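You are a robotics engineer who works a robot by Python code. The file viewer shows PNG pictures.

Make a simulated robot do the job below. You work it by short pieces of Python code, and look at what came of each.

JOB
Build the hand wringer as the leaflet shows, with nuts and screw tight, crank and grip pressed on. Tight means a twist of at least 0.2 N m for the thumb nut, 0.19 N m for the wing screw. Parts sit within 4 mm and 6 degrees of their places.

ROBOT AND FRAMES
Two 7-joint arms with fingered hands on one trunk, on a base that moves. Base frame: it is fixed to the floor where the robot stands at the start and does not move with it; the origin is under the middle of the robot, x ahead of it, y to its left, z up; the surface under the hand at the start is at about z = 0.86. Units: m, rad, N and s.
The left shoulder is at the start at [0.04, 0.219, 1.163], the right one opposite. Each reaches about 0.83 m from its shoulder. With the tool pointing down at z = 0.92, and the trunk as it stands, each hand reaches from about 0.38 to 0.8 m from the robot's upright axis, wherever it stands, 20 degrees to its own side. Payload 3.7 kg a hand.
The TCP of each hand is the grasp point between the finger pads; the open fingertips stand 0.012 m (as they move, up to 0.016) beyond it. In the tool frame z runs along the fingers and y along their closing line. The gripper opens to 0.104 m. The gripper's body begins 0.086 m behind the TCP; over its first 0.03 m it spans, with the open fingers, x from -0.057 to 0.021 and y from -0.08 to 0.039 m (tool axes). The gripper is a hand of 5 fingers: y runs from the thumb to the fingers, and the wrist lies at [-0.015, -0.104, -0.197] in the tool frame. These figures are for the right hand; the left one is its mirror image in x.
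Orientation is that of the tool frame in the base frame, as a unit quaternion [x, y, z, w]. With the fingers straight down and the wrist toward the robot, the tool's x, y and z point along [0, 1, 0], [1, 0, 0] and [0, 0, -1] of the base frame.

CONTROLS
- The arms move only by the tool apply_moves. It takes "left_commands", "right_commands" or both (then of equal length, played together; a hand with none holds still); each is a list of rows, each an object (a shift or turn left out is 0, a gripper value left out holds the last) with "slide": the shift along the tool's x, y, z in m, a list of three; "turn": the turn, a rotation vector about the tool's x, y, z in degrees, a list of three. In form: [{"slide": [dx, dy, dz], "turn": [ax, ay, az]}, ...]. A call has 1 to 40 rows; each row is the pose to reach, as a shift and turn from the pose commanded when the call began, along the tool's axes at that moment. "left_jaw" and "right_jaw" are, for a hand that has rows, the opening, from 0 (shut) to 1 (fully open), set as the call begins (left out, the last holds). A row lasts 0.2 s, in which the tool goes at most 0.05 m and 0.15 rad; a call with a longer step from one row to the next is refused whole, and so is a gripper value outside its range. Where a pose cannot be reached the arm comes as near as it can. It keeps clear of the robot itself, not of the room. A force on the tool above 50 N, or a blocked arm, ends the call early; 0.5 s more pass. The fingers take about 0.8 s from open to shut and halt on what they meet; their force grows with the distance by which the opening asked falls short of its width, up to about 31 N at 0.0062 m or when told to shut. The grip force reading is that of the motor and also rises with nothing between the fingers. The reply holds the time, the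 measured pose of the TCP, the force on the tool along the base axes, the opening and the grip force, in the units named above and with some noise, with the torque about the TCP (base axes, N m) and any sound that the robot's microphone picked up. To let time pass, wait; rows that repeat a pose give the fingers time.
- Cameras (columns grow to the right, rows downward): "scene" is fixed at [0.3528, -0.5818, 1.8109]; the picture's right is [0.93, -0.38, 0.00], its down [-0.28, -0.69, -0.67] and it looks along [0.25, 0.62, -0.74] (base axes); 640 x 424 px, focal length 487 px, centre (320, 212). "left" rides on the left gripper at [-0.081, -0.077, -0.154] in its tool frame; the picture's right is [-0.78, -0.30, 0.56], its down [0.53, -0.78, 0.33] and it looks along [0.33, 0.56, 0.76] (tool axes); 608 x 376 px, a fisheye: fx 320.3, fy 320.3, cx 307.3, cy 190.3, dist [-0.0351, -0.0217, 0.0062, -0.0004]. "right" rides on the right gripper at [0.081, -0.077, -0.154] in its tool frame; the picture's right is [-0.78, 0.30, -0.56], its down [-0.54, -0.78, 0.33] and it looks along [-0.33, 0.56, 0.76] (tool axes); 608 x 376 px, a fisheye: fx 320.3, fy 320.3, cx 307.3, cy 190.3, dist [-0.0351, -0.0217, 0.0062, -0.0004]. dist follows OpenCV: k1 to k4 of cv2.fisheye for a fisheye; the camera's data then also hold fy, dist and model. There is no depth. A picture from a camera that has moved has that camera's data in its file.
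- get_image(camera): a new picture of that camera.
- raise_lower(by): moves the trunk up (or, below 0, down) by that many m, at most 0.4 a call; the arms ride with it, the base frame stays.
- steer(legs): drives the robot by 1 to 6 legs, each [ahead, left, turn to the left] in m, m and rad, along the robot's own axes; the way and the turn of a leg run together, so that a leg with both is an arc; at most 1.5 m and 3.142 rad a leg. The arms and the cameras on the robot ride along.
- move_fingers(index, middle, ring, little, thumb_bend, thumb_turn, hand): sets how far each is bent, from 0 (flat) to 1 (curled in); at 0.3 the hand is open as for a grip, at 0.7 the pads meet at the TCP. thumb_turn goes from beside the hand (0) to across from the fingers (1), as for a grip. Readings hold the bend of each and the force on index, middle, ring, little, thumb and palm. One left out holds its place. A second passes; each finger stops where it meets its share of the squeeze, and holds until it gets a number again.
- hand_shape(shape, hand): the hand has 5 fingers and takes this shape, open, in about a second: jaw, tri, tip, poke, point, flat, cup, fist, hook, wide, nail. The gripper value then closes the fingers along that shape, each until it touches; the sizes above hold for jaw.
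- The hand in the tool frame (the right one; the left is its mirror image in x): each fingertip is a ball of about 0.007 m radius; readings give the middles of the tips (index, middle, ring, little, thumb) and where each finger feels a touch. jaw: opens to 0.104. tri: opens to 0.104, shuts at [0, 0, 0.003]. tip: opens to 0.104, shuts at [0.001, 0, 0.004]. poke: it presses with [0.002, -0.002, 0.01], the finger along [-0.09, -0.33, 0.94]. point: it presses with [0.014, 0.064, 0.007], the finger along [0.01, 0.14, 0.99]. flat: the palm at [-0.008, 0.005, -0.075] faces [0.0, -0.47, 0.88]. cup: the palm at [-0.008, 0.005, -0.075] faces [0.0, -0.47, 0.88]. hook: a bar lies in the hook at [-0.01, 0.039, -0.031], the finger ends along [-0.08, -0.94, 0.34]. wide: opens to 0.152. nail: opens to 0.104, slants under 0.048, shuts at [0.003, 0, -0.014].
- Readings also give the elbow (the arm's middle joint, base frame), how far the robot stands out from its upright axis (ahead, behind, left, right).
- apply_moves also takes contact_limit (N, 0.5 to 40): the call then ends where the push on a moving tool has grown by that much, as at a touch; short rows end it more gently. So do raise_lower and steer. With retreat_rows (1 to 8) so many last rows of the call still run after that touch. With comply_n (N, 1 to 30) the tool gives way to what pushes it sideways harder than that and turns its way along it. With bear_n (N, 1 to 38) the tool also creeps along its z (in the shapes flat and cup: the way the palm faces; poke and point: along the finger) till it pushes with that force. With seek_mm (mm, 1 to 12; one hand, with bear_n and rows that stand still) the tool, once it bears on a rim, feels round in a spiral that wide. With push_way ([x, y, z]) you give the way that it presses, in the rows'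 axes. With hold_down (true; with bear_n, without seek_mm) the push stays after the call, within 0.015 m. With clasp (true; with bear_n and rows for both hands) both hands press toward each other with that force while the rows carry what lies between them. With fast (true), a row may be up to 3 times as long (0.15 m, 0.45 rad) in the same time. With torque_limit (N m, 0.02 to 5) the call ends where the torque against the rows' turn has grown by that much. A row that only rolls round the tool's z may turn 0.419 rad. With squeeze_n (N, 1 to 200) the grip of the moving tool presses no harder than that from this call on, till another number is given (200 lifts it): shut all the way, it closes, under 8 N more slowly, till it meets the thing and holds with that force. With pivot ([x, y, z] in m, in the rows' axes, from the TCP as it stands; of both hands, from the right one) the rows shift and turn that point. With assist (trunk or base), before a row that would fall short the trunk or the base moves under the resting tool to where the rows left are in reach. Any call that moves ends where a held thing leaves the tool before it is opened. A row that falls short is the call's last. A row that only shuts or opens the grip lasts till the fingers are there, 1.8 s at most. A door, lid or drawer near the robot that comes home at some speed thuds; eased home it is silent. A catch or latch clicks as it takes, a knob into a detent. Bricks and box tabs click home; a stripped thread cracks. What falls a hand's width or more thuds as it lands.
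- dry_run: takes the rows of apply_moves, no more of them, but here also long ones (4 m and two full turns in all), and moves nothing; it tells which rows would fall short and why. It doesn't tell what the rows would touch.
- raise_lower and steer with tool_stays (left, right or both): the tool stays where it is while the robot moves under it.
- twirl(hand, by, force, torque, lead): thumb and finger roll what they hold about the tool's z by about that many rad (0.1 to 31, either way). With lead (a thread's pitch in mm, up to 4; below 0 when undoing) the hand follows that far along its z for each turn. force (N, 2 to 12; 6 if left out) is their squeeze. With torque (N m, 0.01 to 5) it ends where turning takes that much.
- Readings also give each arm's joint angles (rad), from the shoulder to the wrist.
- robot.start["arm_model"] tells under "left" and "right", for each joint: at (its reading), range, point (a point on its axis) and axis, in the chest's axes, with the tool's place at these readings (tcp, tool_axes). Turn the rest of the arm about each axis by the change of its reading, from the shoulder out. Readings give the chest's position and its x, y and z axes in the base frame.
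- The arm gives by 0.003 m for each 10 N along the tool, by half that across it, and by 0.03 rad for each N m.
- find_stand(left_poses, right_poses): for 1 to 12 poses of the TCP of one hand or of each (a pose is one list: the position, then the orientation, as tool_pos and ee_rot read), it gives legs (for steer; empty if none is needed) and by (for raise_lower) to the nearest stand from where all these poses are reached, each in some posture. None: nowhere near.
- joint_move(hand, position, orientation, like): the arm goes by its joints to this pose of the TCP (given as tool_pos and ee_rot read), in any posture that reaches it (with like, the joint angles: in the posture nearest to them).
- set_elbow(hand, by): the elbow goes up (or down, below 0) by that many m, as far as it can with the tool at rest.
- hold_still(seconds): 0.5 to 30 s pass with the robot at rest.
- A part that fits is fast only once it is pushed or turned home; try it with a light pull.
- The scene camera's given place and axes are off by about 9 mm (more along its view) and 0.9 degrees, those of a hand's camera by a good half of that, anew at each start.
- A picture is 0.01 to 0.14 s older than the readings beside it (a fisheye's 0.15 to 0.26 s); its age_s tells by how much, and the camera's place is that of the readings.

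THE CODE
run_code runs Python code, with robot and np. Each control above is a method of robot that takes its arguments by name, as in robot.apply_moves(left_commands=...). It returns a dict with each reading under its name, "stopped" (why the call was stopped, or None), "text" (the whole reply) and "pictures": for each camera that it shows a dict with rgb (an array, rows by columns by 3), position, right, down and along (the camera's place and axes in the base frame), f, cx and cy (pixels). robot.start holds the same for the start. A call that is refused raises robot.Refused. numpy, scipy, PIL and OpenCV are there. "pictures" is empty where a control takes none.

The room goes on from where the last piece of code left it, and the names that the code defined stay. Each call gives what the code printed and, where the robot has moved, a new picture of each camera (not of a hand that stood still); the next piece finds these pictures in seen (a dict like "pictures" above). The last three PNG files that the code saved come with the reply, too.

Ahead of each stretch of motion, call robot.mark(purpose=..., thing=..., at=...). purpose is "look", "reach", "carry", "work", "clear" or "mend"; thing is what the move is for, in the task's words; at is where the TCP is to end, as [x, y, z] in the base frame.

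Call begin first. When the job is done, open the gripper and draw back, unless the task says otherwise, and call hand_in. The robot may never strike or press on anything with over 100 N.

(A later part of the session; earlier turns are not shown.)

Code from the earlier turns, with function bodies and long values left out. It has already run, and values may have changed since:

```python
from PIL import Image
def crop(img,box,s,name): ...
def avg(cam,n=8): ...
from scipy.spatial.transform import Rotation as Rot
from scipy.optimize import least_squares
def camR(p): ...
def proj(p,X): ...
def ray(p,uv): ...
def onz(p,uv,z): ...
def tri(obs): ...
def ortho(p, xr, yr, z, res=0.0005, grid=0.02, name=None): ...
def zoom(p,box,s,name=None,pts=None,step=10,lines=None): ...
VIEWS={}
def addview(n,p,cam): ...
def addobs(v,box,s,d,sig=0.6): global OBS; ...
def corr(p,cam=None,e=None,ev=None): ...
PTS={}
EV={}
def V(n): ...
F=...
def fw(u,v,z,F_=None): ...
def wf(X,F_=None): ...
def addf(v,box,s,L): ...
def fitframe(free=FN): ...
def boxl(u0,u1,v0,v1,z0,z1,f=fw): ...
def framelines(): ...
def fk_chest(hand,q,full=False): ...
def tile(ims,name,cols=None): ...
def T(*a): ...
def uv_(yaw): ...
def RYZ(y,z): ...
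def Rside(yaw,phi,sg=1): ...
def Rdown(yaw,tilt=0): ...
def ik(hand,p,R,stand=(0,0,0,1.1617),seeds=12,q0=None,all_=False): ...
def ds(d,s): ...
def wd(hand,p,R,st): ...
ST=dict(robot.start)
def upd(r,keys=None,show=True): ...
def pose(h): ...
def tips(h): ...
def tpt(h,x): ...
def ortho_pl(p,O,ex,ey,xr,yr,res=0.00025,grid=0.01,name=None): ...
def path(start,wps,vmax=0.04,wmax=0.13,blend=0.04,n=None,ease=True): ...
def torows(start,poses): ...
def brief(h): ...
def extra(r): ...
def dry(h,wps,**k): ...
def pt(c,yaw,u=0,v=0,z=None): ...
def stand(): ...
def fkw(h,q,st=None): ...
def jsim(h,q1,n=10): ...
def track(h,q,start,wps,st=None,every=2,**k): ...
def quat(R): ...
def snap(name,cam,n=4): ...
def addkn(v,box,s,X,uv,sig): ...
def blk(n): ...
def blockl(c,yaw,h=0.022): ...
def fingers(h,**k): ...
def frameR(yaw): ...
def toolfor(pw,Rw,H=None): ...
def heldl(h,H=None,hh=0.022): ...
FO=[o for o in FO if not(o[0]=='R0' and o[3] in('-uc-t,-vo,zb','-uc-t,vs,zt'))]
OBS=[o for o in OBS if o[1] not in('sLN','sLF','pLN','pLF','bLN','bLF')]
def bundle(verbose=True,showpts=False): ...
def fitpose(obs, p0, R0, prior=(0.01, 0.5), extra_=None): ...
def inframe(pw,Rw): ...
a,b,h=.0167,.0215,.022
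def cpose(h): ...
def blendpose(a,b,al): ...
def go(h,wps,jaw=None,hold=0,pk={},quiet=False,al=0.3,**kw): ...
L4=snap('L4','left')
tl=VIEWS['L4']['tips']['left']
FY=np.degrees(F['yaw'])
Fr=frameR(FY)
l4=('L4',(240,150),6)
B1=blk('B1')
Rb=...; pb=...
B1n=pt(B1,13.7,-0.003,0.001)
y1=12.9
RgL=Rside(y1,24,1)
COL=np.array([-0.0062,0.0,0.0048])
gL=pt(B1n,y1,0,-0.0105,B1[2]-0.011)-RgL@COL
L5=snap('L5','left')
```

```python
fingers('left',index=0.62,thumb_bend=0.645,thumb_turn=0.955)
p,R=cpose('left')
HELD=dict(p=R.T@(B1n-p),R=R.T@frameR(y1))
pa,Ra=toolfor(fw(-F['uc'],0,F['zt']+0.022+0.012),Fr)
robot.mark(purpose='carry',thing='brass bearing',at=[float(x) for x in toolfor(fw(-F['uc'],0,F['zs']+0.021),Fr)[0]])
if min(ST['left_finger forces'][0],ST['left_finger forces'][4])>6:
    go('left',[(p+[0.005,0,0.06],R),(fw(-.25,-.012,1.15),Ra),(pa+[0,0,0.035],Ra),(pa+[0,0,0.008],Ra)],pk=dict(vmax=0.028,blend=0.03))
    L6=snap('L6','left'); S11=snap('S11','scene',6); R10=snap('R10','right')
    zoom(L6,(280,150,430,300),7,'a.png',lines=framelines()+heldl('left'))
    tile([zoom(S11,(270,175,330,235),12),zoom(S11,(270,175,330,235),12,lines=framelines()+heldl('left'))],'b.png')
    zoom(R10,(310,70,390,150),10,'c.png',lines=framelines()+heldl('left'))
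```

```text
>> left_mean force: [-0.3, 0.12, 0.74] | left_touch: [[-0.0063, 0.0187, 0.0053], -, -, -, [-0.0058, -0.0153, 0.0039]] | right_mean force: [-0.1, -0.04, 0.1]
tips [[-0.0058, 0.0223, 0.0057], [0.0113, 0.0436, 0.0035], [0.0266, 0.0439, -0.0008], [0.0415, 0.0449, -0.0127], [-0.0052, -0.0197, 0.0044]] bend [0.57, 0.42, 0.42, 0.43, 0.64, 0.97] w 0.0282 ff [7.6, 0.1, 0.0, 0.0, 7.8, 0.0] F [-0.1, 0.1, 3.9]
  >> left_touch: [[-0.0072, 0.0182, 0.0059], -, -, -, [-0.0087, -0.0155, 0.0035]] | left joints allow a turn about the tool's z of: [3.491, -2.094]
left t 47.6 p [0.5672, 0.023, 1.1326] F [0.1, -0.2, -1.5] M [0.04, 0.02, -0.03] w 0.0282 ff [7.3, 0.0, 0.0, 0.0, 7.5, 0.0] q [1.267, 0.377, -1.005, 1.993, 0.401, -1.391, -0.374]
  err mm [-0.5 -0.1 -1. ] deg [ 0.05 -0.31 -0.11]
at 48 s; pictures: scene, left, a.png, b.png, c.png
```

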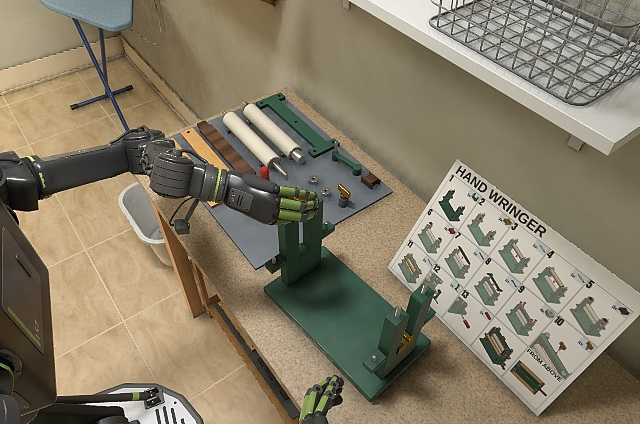

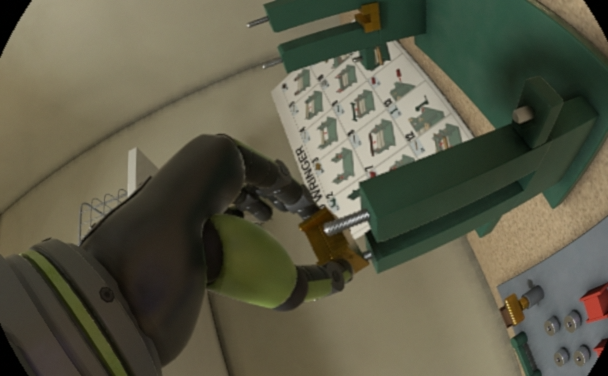

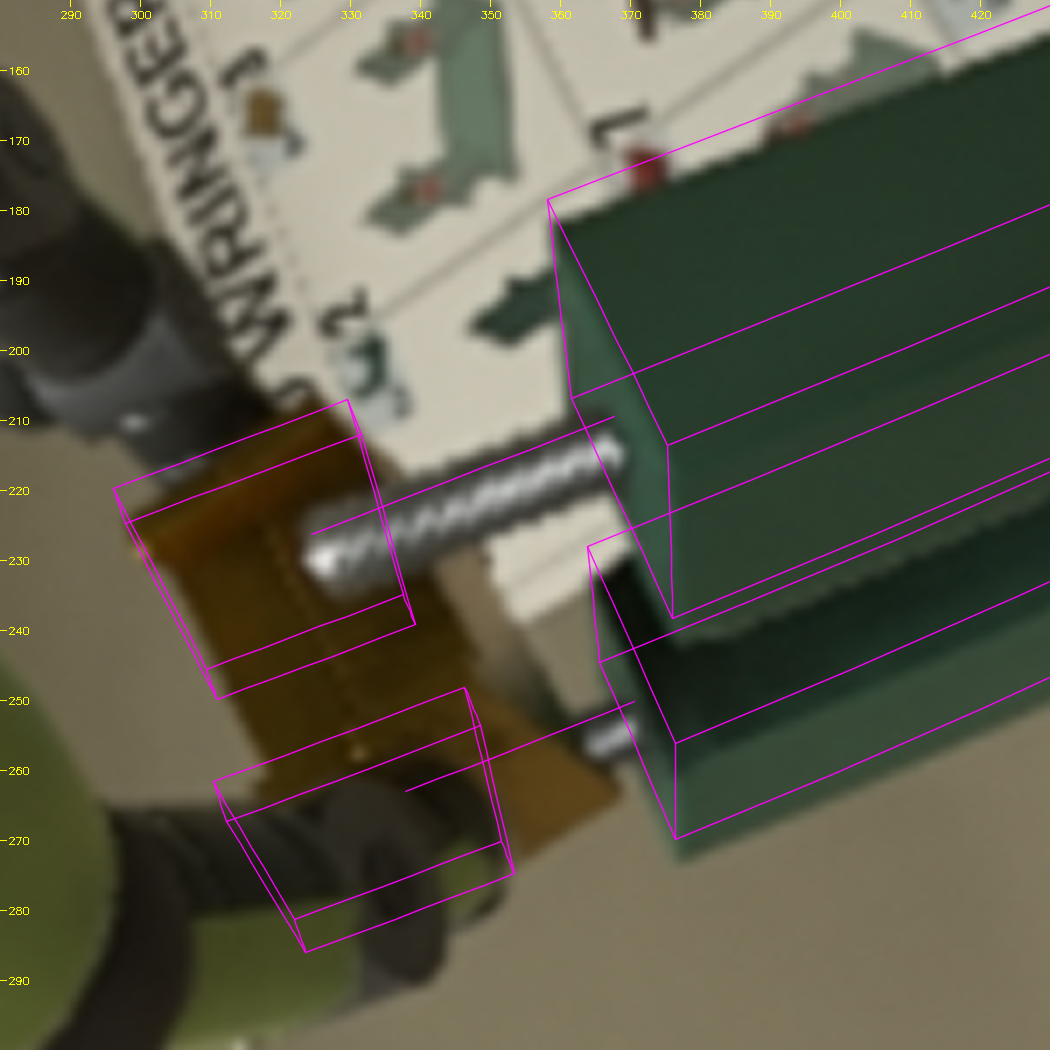

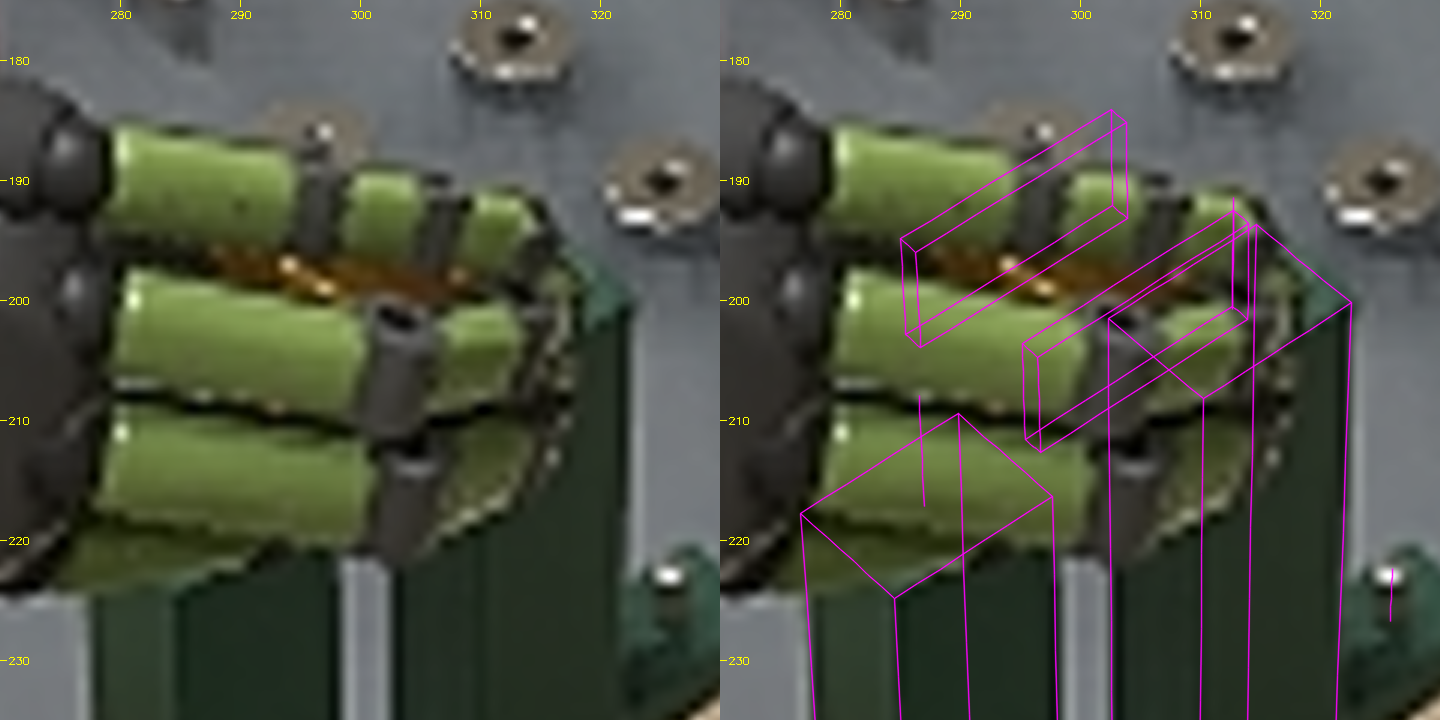

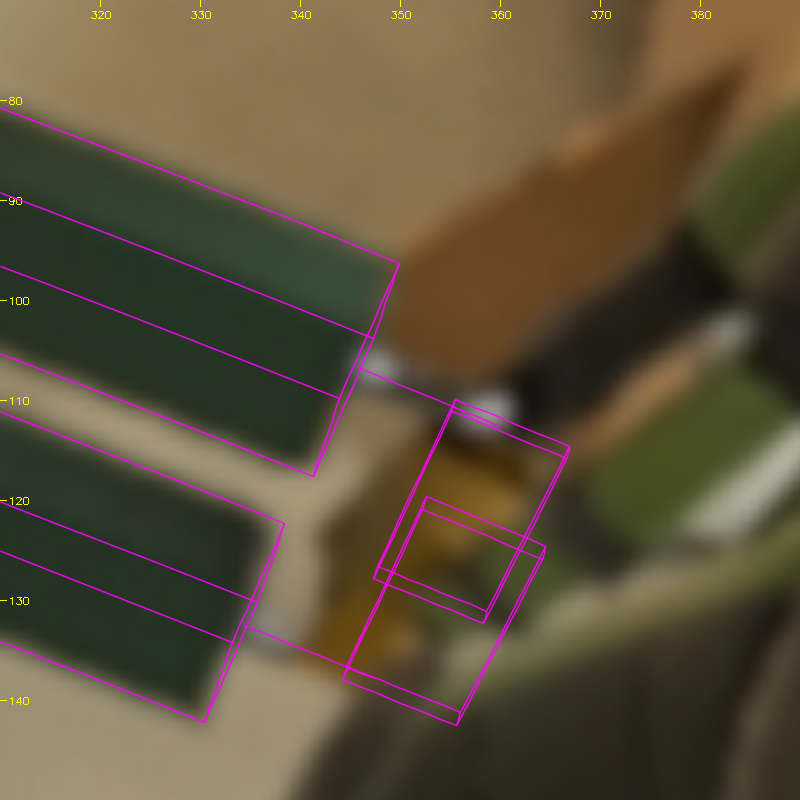

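```python
def boost(im,g=0.65): return (255*(im/255.)**g).astype(np.uint8)
Image.fromarray(boost(zoom(L6,(285,165,405,295),9))).save('a.png')
Image.fromarray(boost(zoom(R10,(320,85,380,150),14))).save('b.png')
Image.fromarray(boost(zoom(L6,(230,0,608,260),4,lines=framelines()))).save('c.png')
```

```text
at 48 s; pictures: a.png, b.png, c.png
```

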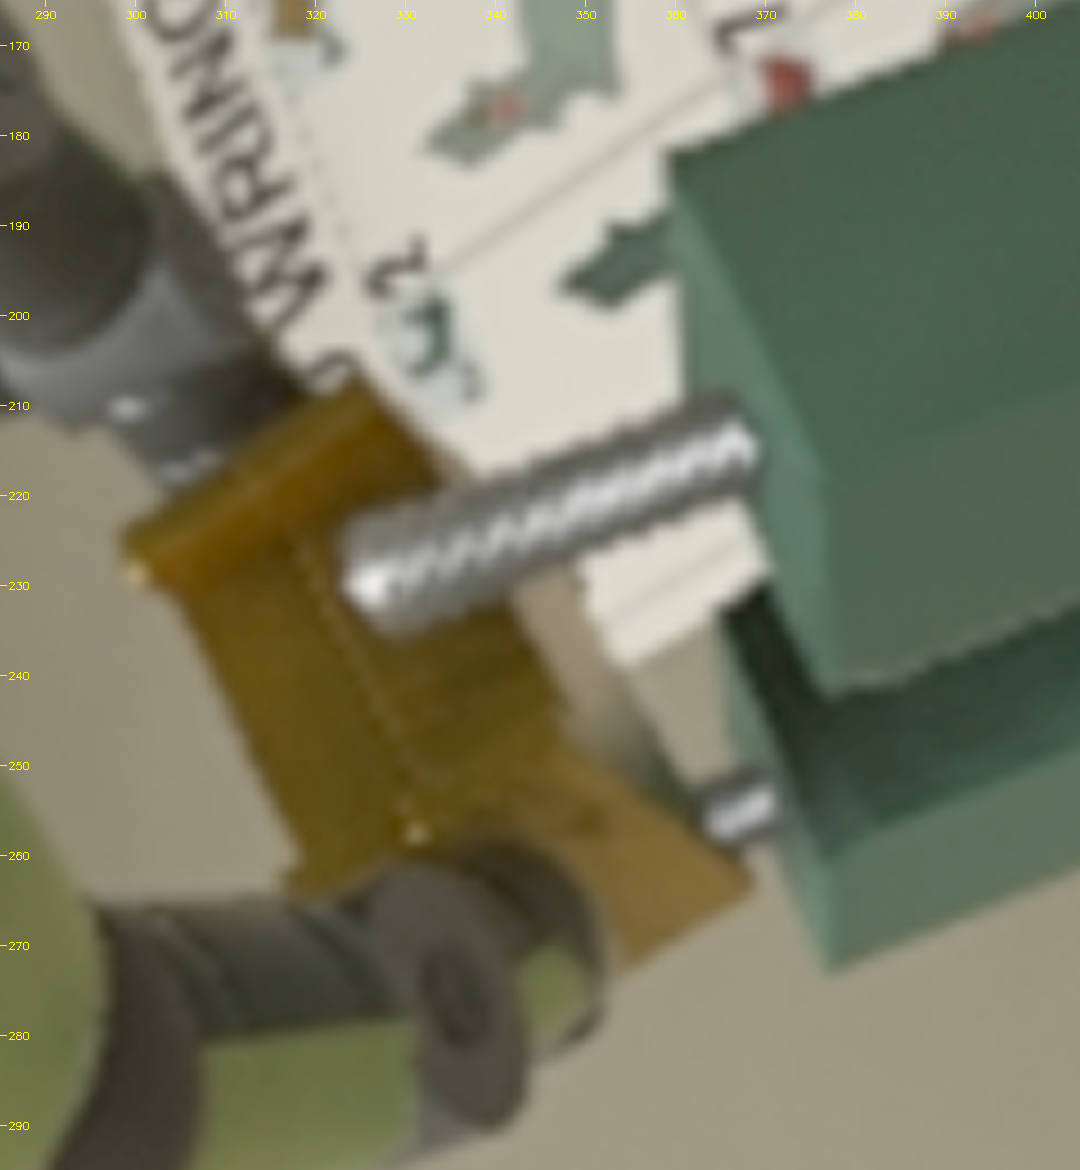

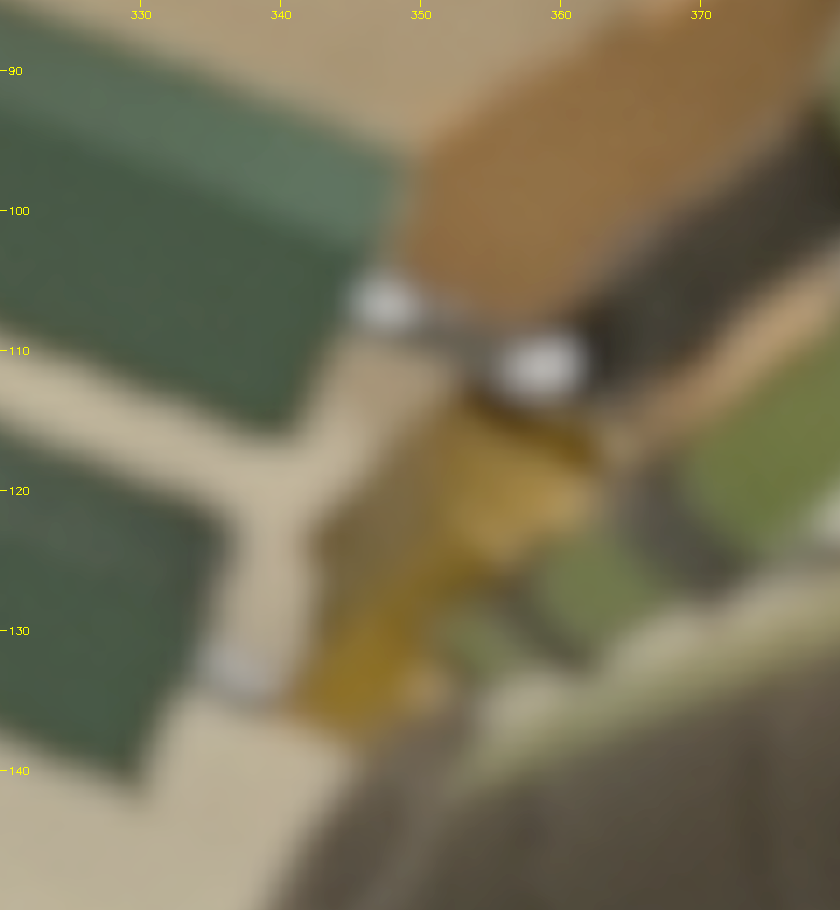

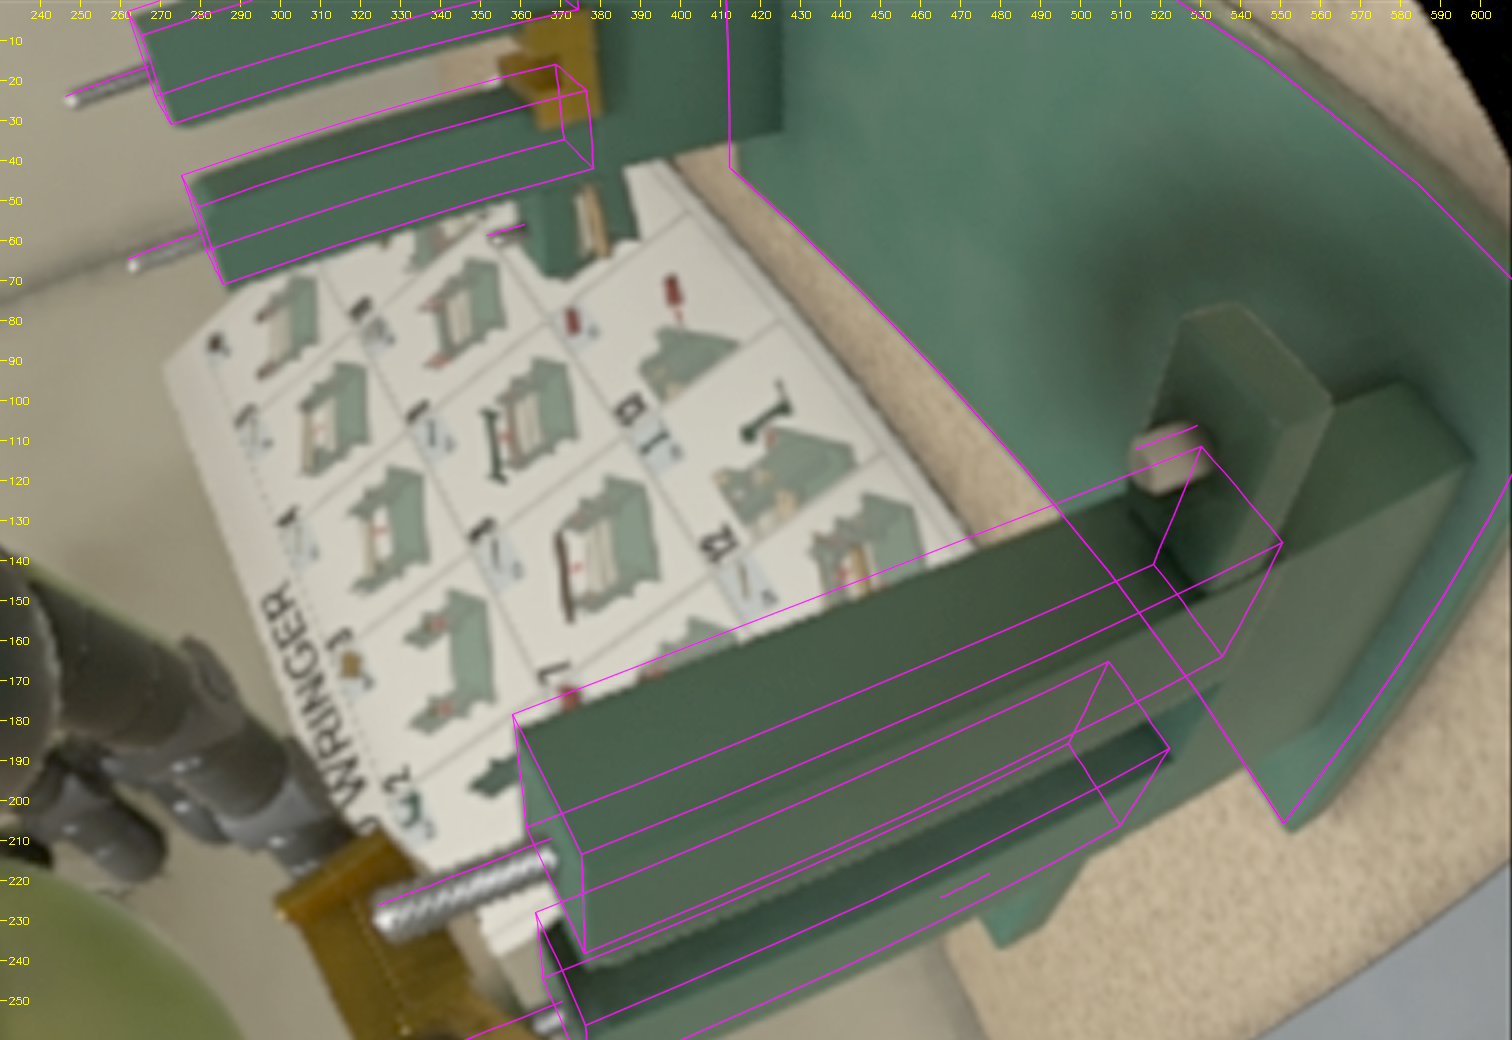

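```python
addf('L6',(285,165),9,[('-uc+t,-vo,zt',(662,152)),('-uc-t,-vo,zt',(825,478)),('-uc-t,-vs,zt',(830,700)),('-uc+t,vs,zt',(716,612)),('-uc-t,vo,zt',(828,975)),('-uc-t,vs,zt',(828,865)),('-uc,-vst,zst',(362,580)),('-uc,-vst,zt',(748,440))])
addf('L6',(230,0),4,[('uc,-vst,zst',(66,101)),('uc,vst,zst',(128,266)),('-Lb,Wb,zb',(1290,832)),('Lb,Wb,zb',(738,175)),('-uc-t,-vo,zb',(1476,457)),('uc-t,vo,zt',(230,292)),('-uc-t,vs,zs',(1178,758))])
def localize(v,sp=0.002,sr=0.005):
    fs=[o for o in FO if o[0]==v]; os=[o for o in OBS if o[0]==v and o[1] in PTS]
    X=np.array([fw(*eval(o[1],{},dict(F))) for o in fs]+[PTS[o[1]] for o in os]); U=np.array([o[2] for o in fs]+[o[2] for o in os])
    def res(x): return np.concatenate([(proj(corr(VIEWS[v],ev=x),X)-U).ravel()/0.7,x[:3]/sp,x[3:]/sr])
    s=least_squares(res,np.zeros(6),loss='soft_l1',f_scale=2,x_scale=0.002); EV[v]=s.x
    print(v,'EV mm',np.round(s.x[:3]*1000,1),'deg',np.round(np.degrees(s.x[3:]),2),'rms px',np.round(0.7*np.sqrt(np.mean(s.fun[:-6]**2)),2))
bundle(); localize('L6'); FY=np.degrees(F['yaw']); Fr=frameR(FY)
l6,r10=('L6',(285,165),9),('R10',(320,85),14)
p,R=pose('left'); tc=tpt('left',[[-0.0072,0.0182,0.0059],[-0.0087,-0.0155,0.0035]])+EV['L6'][:3]
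con=lambda pp,RR:np.concatenate([(((tc-pp)@RR)[:,0]-[a,-a])/0.0015,(((tc-pp)@RR).mean(0)[1:]-[-0.0105,-0.0105])/0.003])
pb,Rb=fitpose([(*l6,(a,-b,-h),(360,368)),(*l6,(a,-b,0),(112,535)),(*l6,(-a,b,-h),(760,882)),(*l6,(-a,-b,0),(295,905)),(*r10,(a,b,-h),(280,705)),(*r10,(-a,b,-h),(303,545))],p+R@HELD['p'],Rot.from_rotvec(-Fr[:,0]*0.35).as_matrix()@R@HELD['R'],extra_=con)
inframe(pb,Rb); print('bottom',wf(pb-Rb[:,2]*h)*1000,'contacts',(tc-pb)@Rb)
def blockRl(pb,Rb,hh=0.022):
    f=lambda u,v,z:pb+Rb@np.array([u,v,z])
    return boxl(-.0167,-.0128,-.0215,.0215,-hh,0,f)+boxl(.0128,.0167,-.0215,.0215,-hh,0,f)
tile([boost(zoom(V('L6'),(285,165,405,295),7,lines=blockRl(pb,Rb)+framelines())),boost(zoom(V('R10'),(320,85,380,150),11,lines=blockRl(pb,Rb)))],'a.png')
```

```text
scene [-6.2986 -3.5713 26.9382] [-0.4756  1.4632 -0.1624]
left [-1.7598 -1.5559 -6.9729] [-0.0206 -0.2573 -0.0141]
right [-1.0742  4.47   -0.7517] [-0.0683  0.1827  0.1603]
rms 0.5484827557301445 [('L4', '-uc+t,vs,zt', array([-3.2,  1.3])), ('R5', 'uc,-vst,zt', array([-1.1, -1.6])), ('R5', 'uc+t,-vk,zk', array([-1.7,  0.3])), ('R5', 'uc-t,-vk,zk', array([ 0.8, -2. ])), ('R5', 'Lb,Wb,zb', array([ 2. , -0.1])), ('R5', 'uc+t,vs,zs', array([2.2, 0.7])), ('L6', '-uc+t,vs,zt', array([ 0.1, -1.6])), ('R0', '-uc,-vst,zst', array([-0.3, -2.2])), ('R0', '-Lb,-Wb,zb', array([ 1.6, -0.4]))]
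{'cx': 625.1, 'cy': -104.7, 'yaw': 19.0, 'zb': 882.8, 'Lb': 163.3, 'Wb': 88.4, 'uc': 139.8, 't': 11.8, 'vs': 16.0, 'vo': 48.2, 'zt': 1094.8, 'zs': 960.0, 'zk': 984.4, 'vk': 87.1, 'zst': 1121.0, 'vst': 32.6, 'zp': 999.0, 'vp': 72.0}
EV {'R5': ([0.1, 0.0, -0.5], [0.01, 0.07, 0.04]), 'R6': ([0.1, -0.1, -0.1], [-0.01, 0.01, -0.02]), 'L4': ([-0.4, 0.5, 0.4], [-0.06, -0.03, -0.02]), 'L6': ([0.1, -0.9, -0.2], [-0.05, 0.0, -0.14])}
L6 EV mm [ 0.6 -0.8 -0.2] deg [-0.07  0.01 -0.19] rms px 0.57
res [-0.1 -2.4 -1.6 -0.7  0.7  1.5  0.6  2.2 -0.7  1.6 -0.4 -0.4]
  in frame mm [-138.1    2.1 1129. ] rot u,v,z deg [-14.2  -7.7   2.3]
bottom [-135.0713   -3.1905 1107.8286] contacts [[ 0.0162 -0.0112 -0.0108]
 [-0.0174 -0.013  -0.0072]]
at 48 s; pictures: a.png
```

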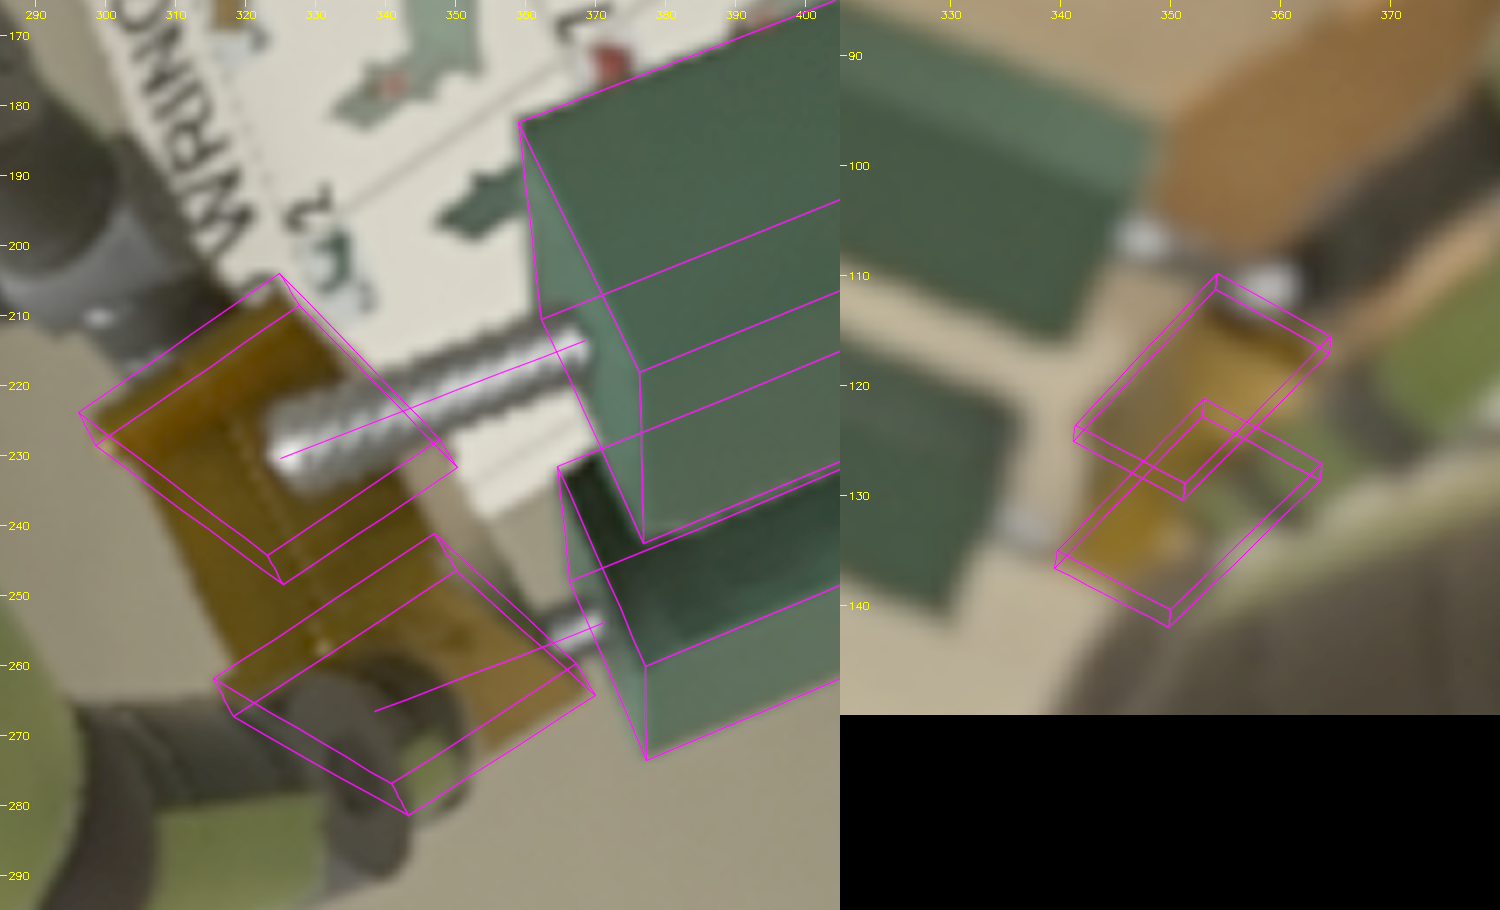

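```python
def retarget(h,pb,Rb,pw,Rw):
    p,R=cpose(h); D=Rw@Rb.T
    return np.array(pw)+D@(p-pb),D@R
Rw=Fr@Rot.from_euler('x',-2,degrees=True).as_matrix()
pw=fw(-F['uc'],0,F['zt']+0.005)+Rw@[0,0,0.022]
pa,Ra=retarget('left',pb,Rb,pw,Rw)
go('left',[(pa+[0,0,0.006],Ra),(pa,Ra)],pk=dict(vmax=0.006,wmax=0.06))
L7=snap('L7','left'); R11=snap('R11','right'); S12=snap('S12','scene')
tile([boost(zoom(L7,(275,165,395,295),8)),boost(zoom(R11,(320,85,380,150),9))],'a.png')
tile([boost(zoom(L7,(275,165,395,295),8,lines=blockRl(pw,Rw)+framelines())),boost(zoom(R11,(320,85,380,150),9,lines=blockRl(pw,Rw)+framelines()))],'b.png')
```

```text
>> left_touch: [[-0.0073, 0.0181, 0.0063], -, -, -, [-0.0087, -0.016, 0.0038]] | left joints allow a turn about the tool's z of: [3.142, -2.269]
left t 49.4 p [0.565, 0.0227, 1.1225] F [-0.2, 0.6, -1.2] M [0.0, 0.02, 0.01] w 0.0282 ff [7.5, 0.1, 0.1, 0.0, 7.4, 0.0] q [1.26, 0.412, -1.129, 2.049, 0.25, -1.358, -0.473]
  err mm [-0.2 -1.5 -0.6] deg [-0.06 -0.03  0.17]
at 49 s; pictures: scene, left, a.png, b.png
```

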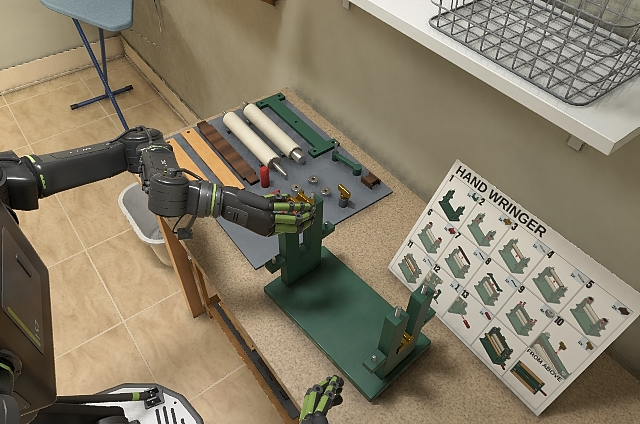

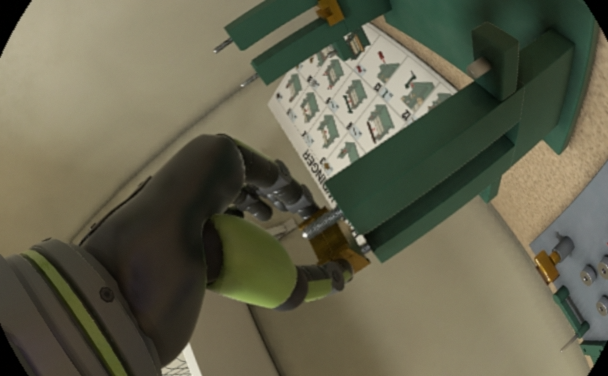

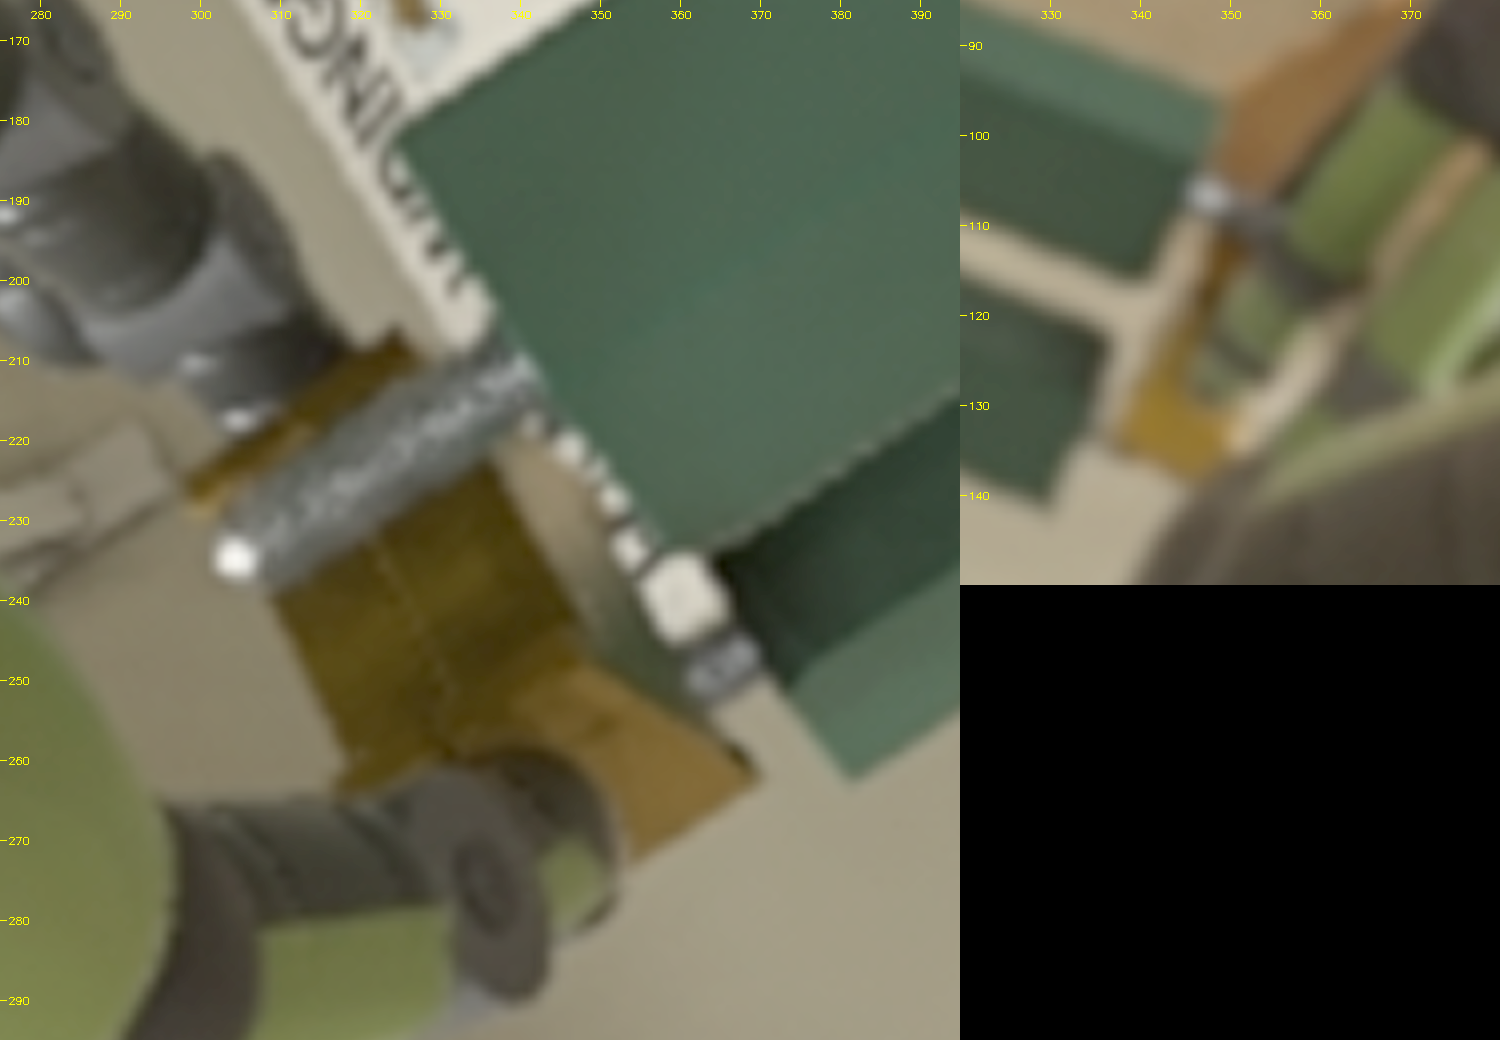

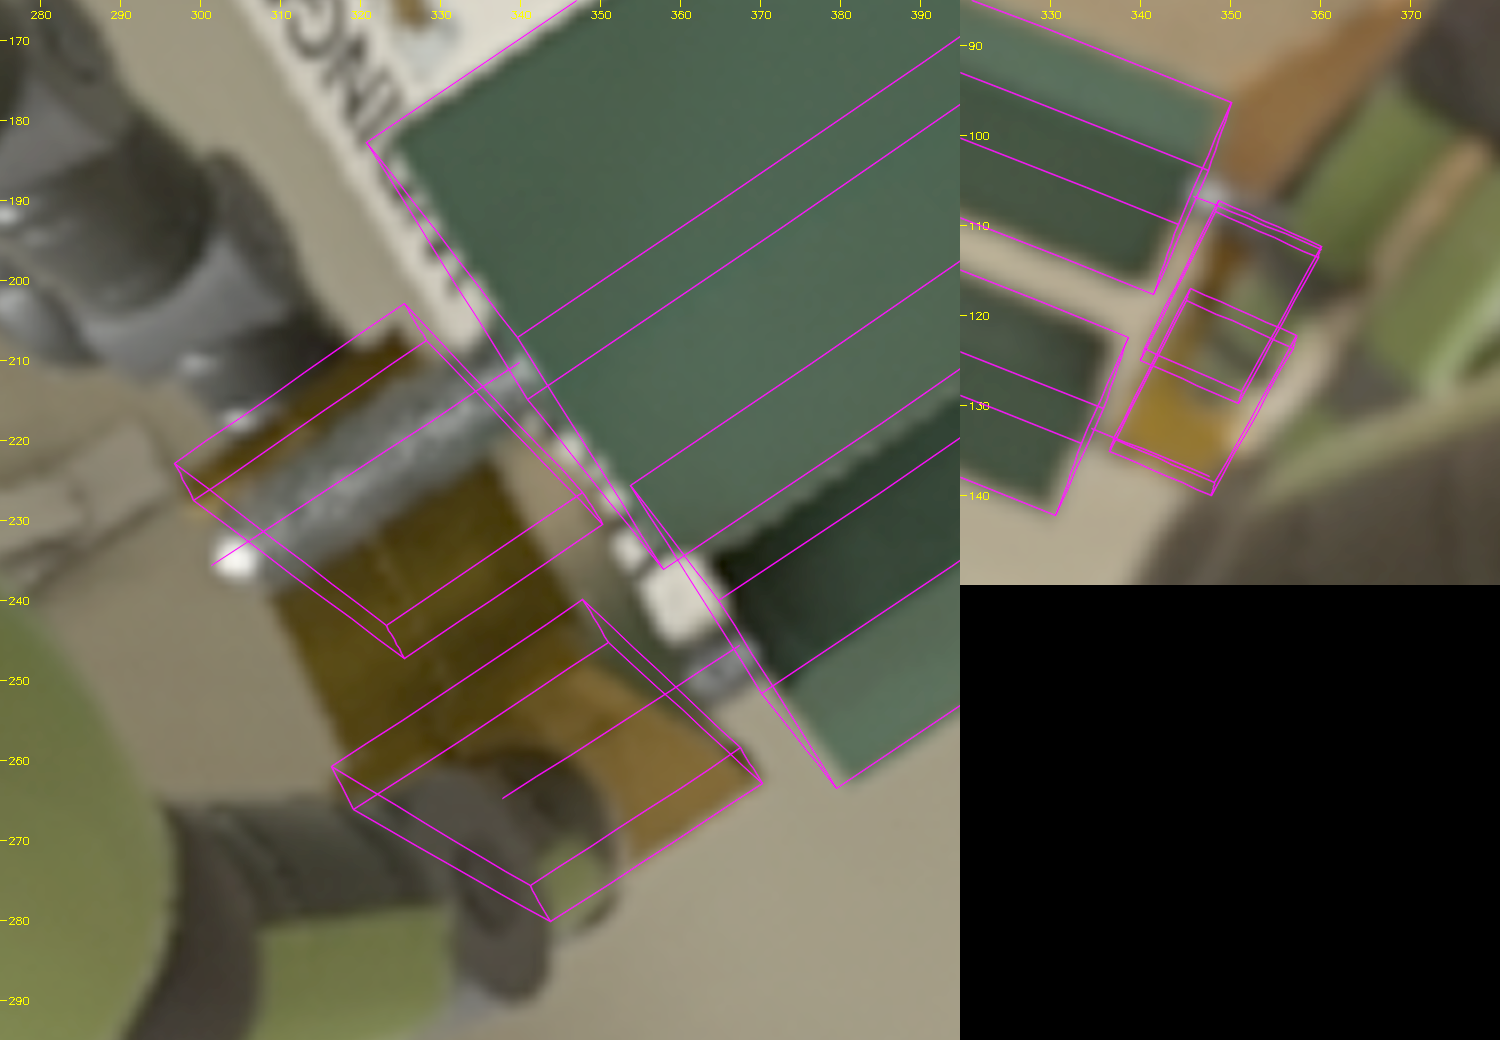

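```python
p,R=cpose('left')
r=go('left',[(p-[0,0,0.026],R)],pk=dict(vmax=0.004,blend=0),contact_limit=4)
if not r['stopped']:
    p,R=cpose('left'); CC=np.array([-0.008,0.001,0.005]); c0=p+R@CC
    ph=np.degrees(np.arcsin(-R[2,2])); print('pitch',ph)
    Rn=Rot.from_rotvec(-Fr[:,0]*np.radians(23-ph)).as_matrix()@R
    drop=(F['zt']-0.021)-0.958
    L8=snap('L8','left',2); zoom(L8,(240,140,400,320),5,'a.png')
```

```text
STOPPED: stopped in row 4 (left hand): the force on the tool changed by as much as was asked; the commanded pose now lies on the row's line, as far along as the tool got
  >> left_touch: [[-0.0064, 0.0183, 0.005], -, -, -, [-0.0084, -0.0147, 0.0043]] | left joints allow a turn about the tool's z of: [3.142, -2.269] | stopped in row 4 (left hand): the force on the tool changed by as much as was asked; the commanded pose now lies on the row's line, as far along as the tool got
left t 50.8 p [0.5649, 0.0242, 1.1163] F [0.0, -0.4, 0.2] M [-0.03, -0.03, 0.0] w 0.0282 ff [8.4, 0.0, 0.0, 0.0, 7.9, 0.0] q [1.243, 0.415, -1.138, 2.051, 0.223, -1.347, -0.466]
  err mm [-0.2  0.4 19.4] deg [ 0.07 -0.17  0.18]
at 51 s; pictures: scene, left
```

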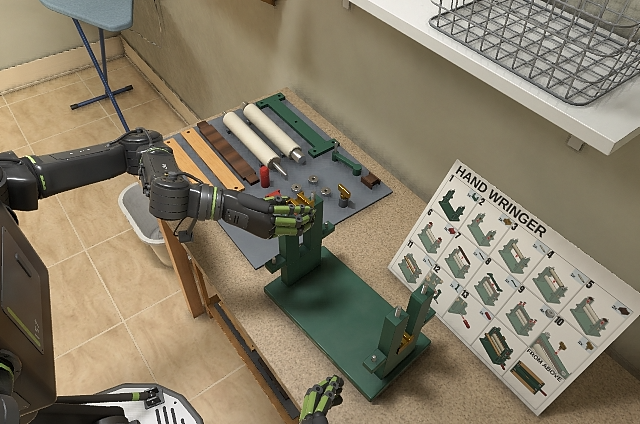

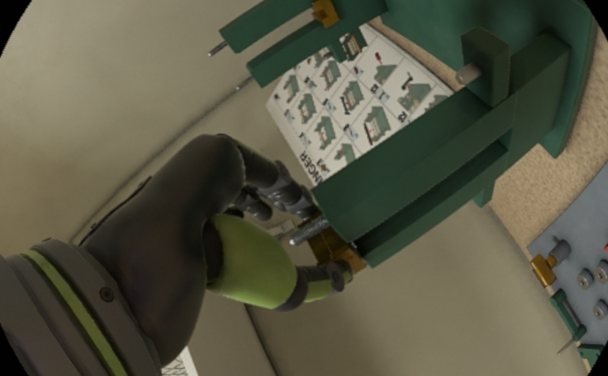

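```python
L8=snap('L8','left'); R12=snap('R12','right')
pw2=fw(-F['uc'],0,F['zt'])+Fr@[0,0,0.022]
tile([boost(zoom(L8,(275,175,385,290),9)),boost(zoom(R12,(320,95,365,150),11))],'a.png')
tile([boost(zoom(L8,(275,175,385,290),9,lines=blockRl(pw2,Fr)+framelines())),boost(zoom(R12,(320,95,365,150),11,lines=blockRl(pw2,Fr)+framelines()))],'b.png')
print(ST['left_fingertips'])
```

```text
[[-0.0063, 0.0217, 0.0057], [0.0113, 0.0436, 0.0035], [0.0266, 0.0439, -0.0008], [0.0415, 0.0449, -0.0127], [-0.0105, -0.0215, 0.004]]
at 51 s; pictures: a.png, b.png
```

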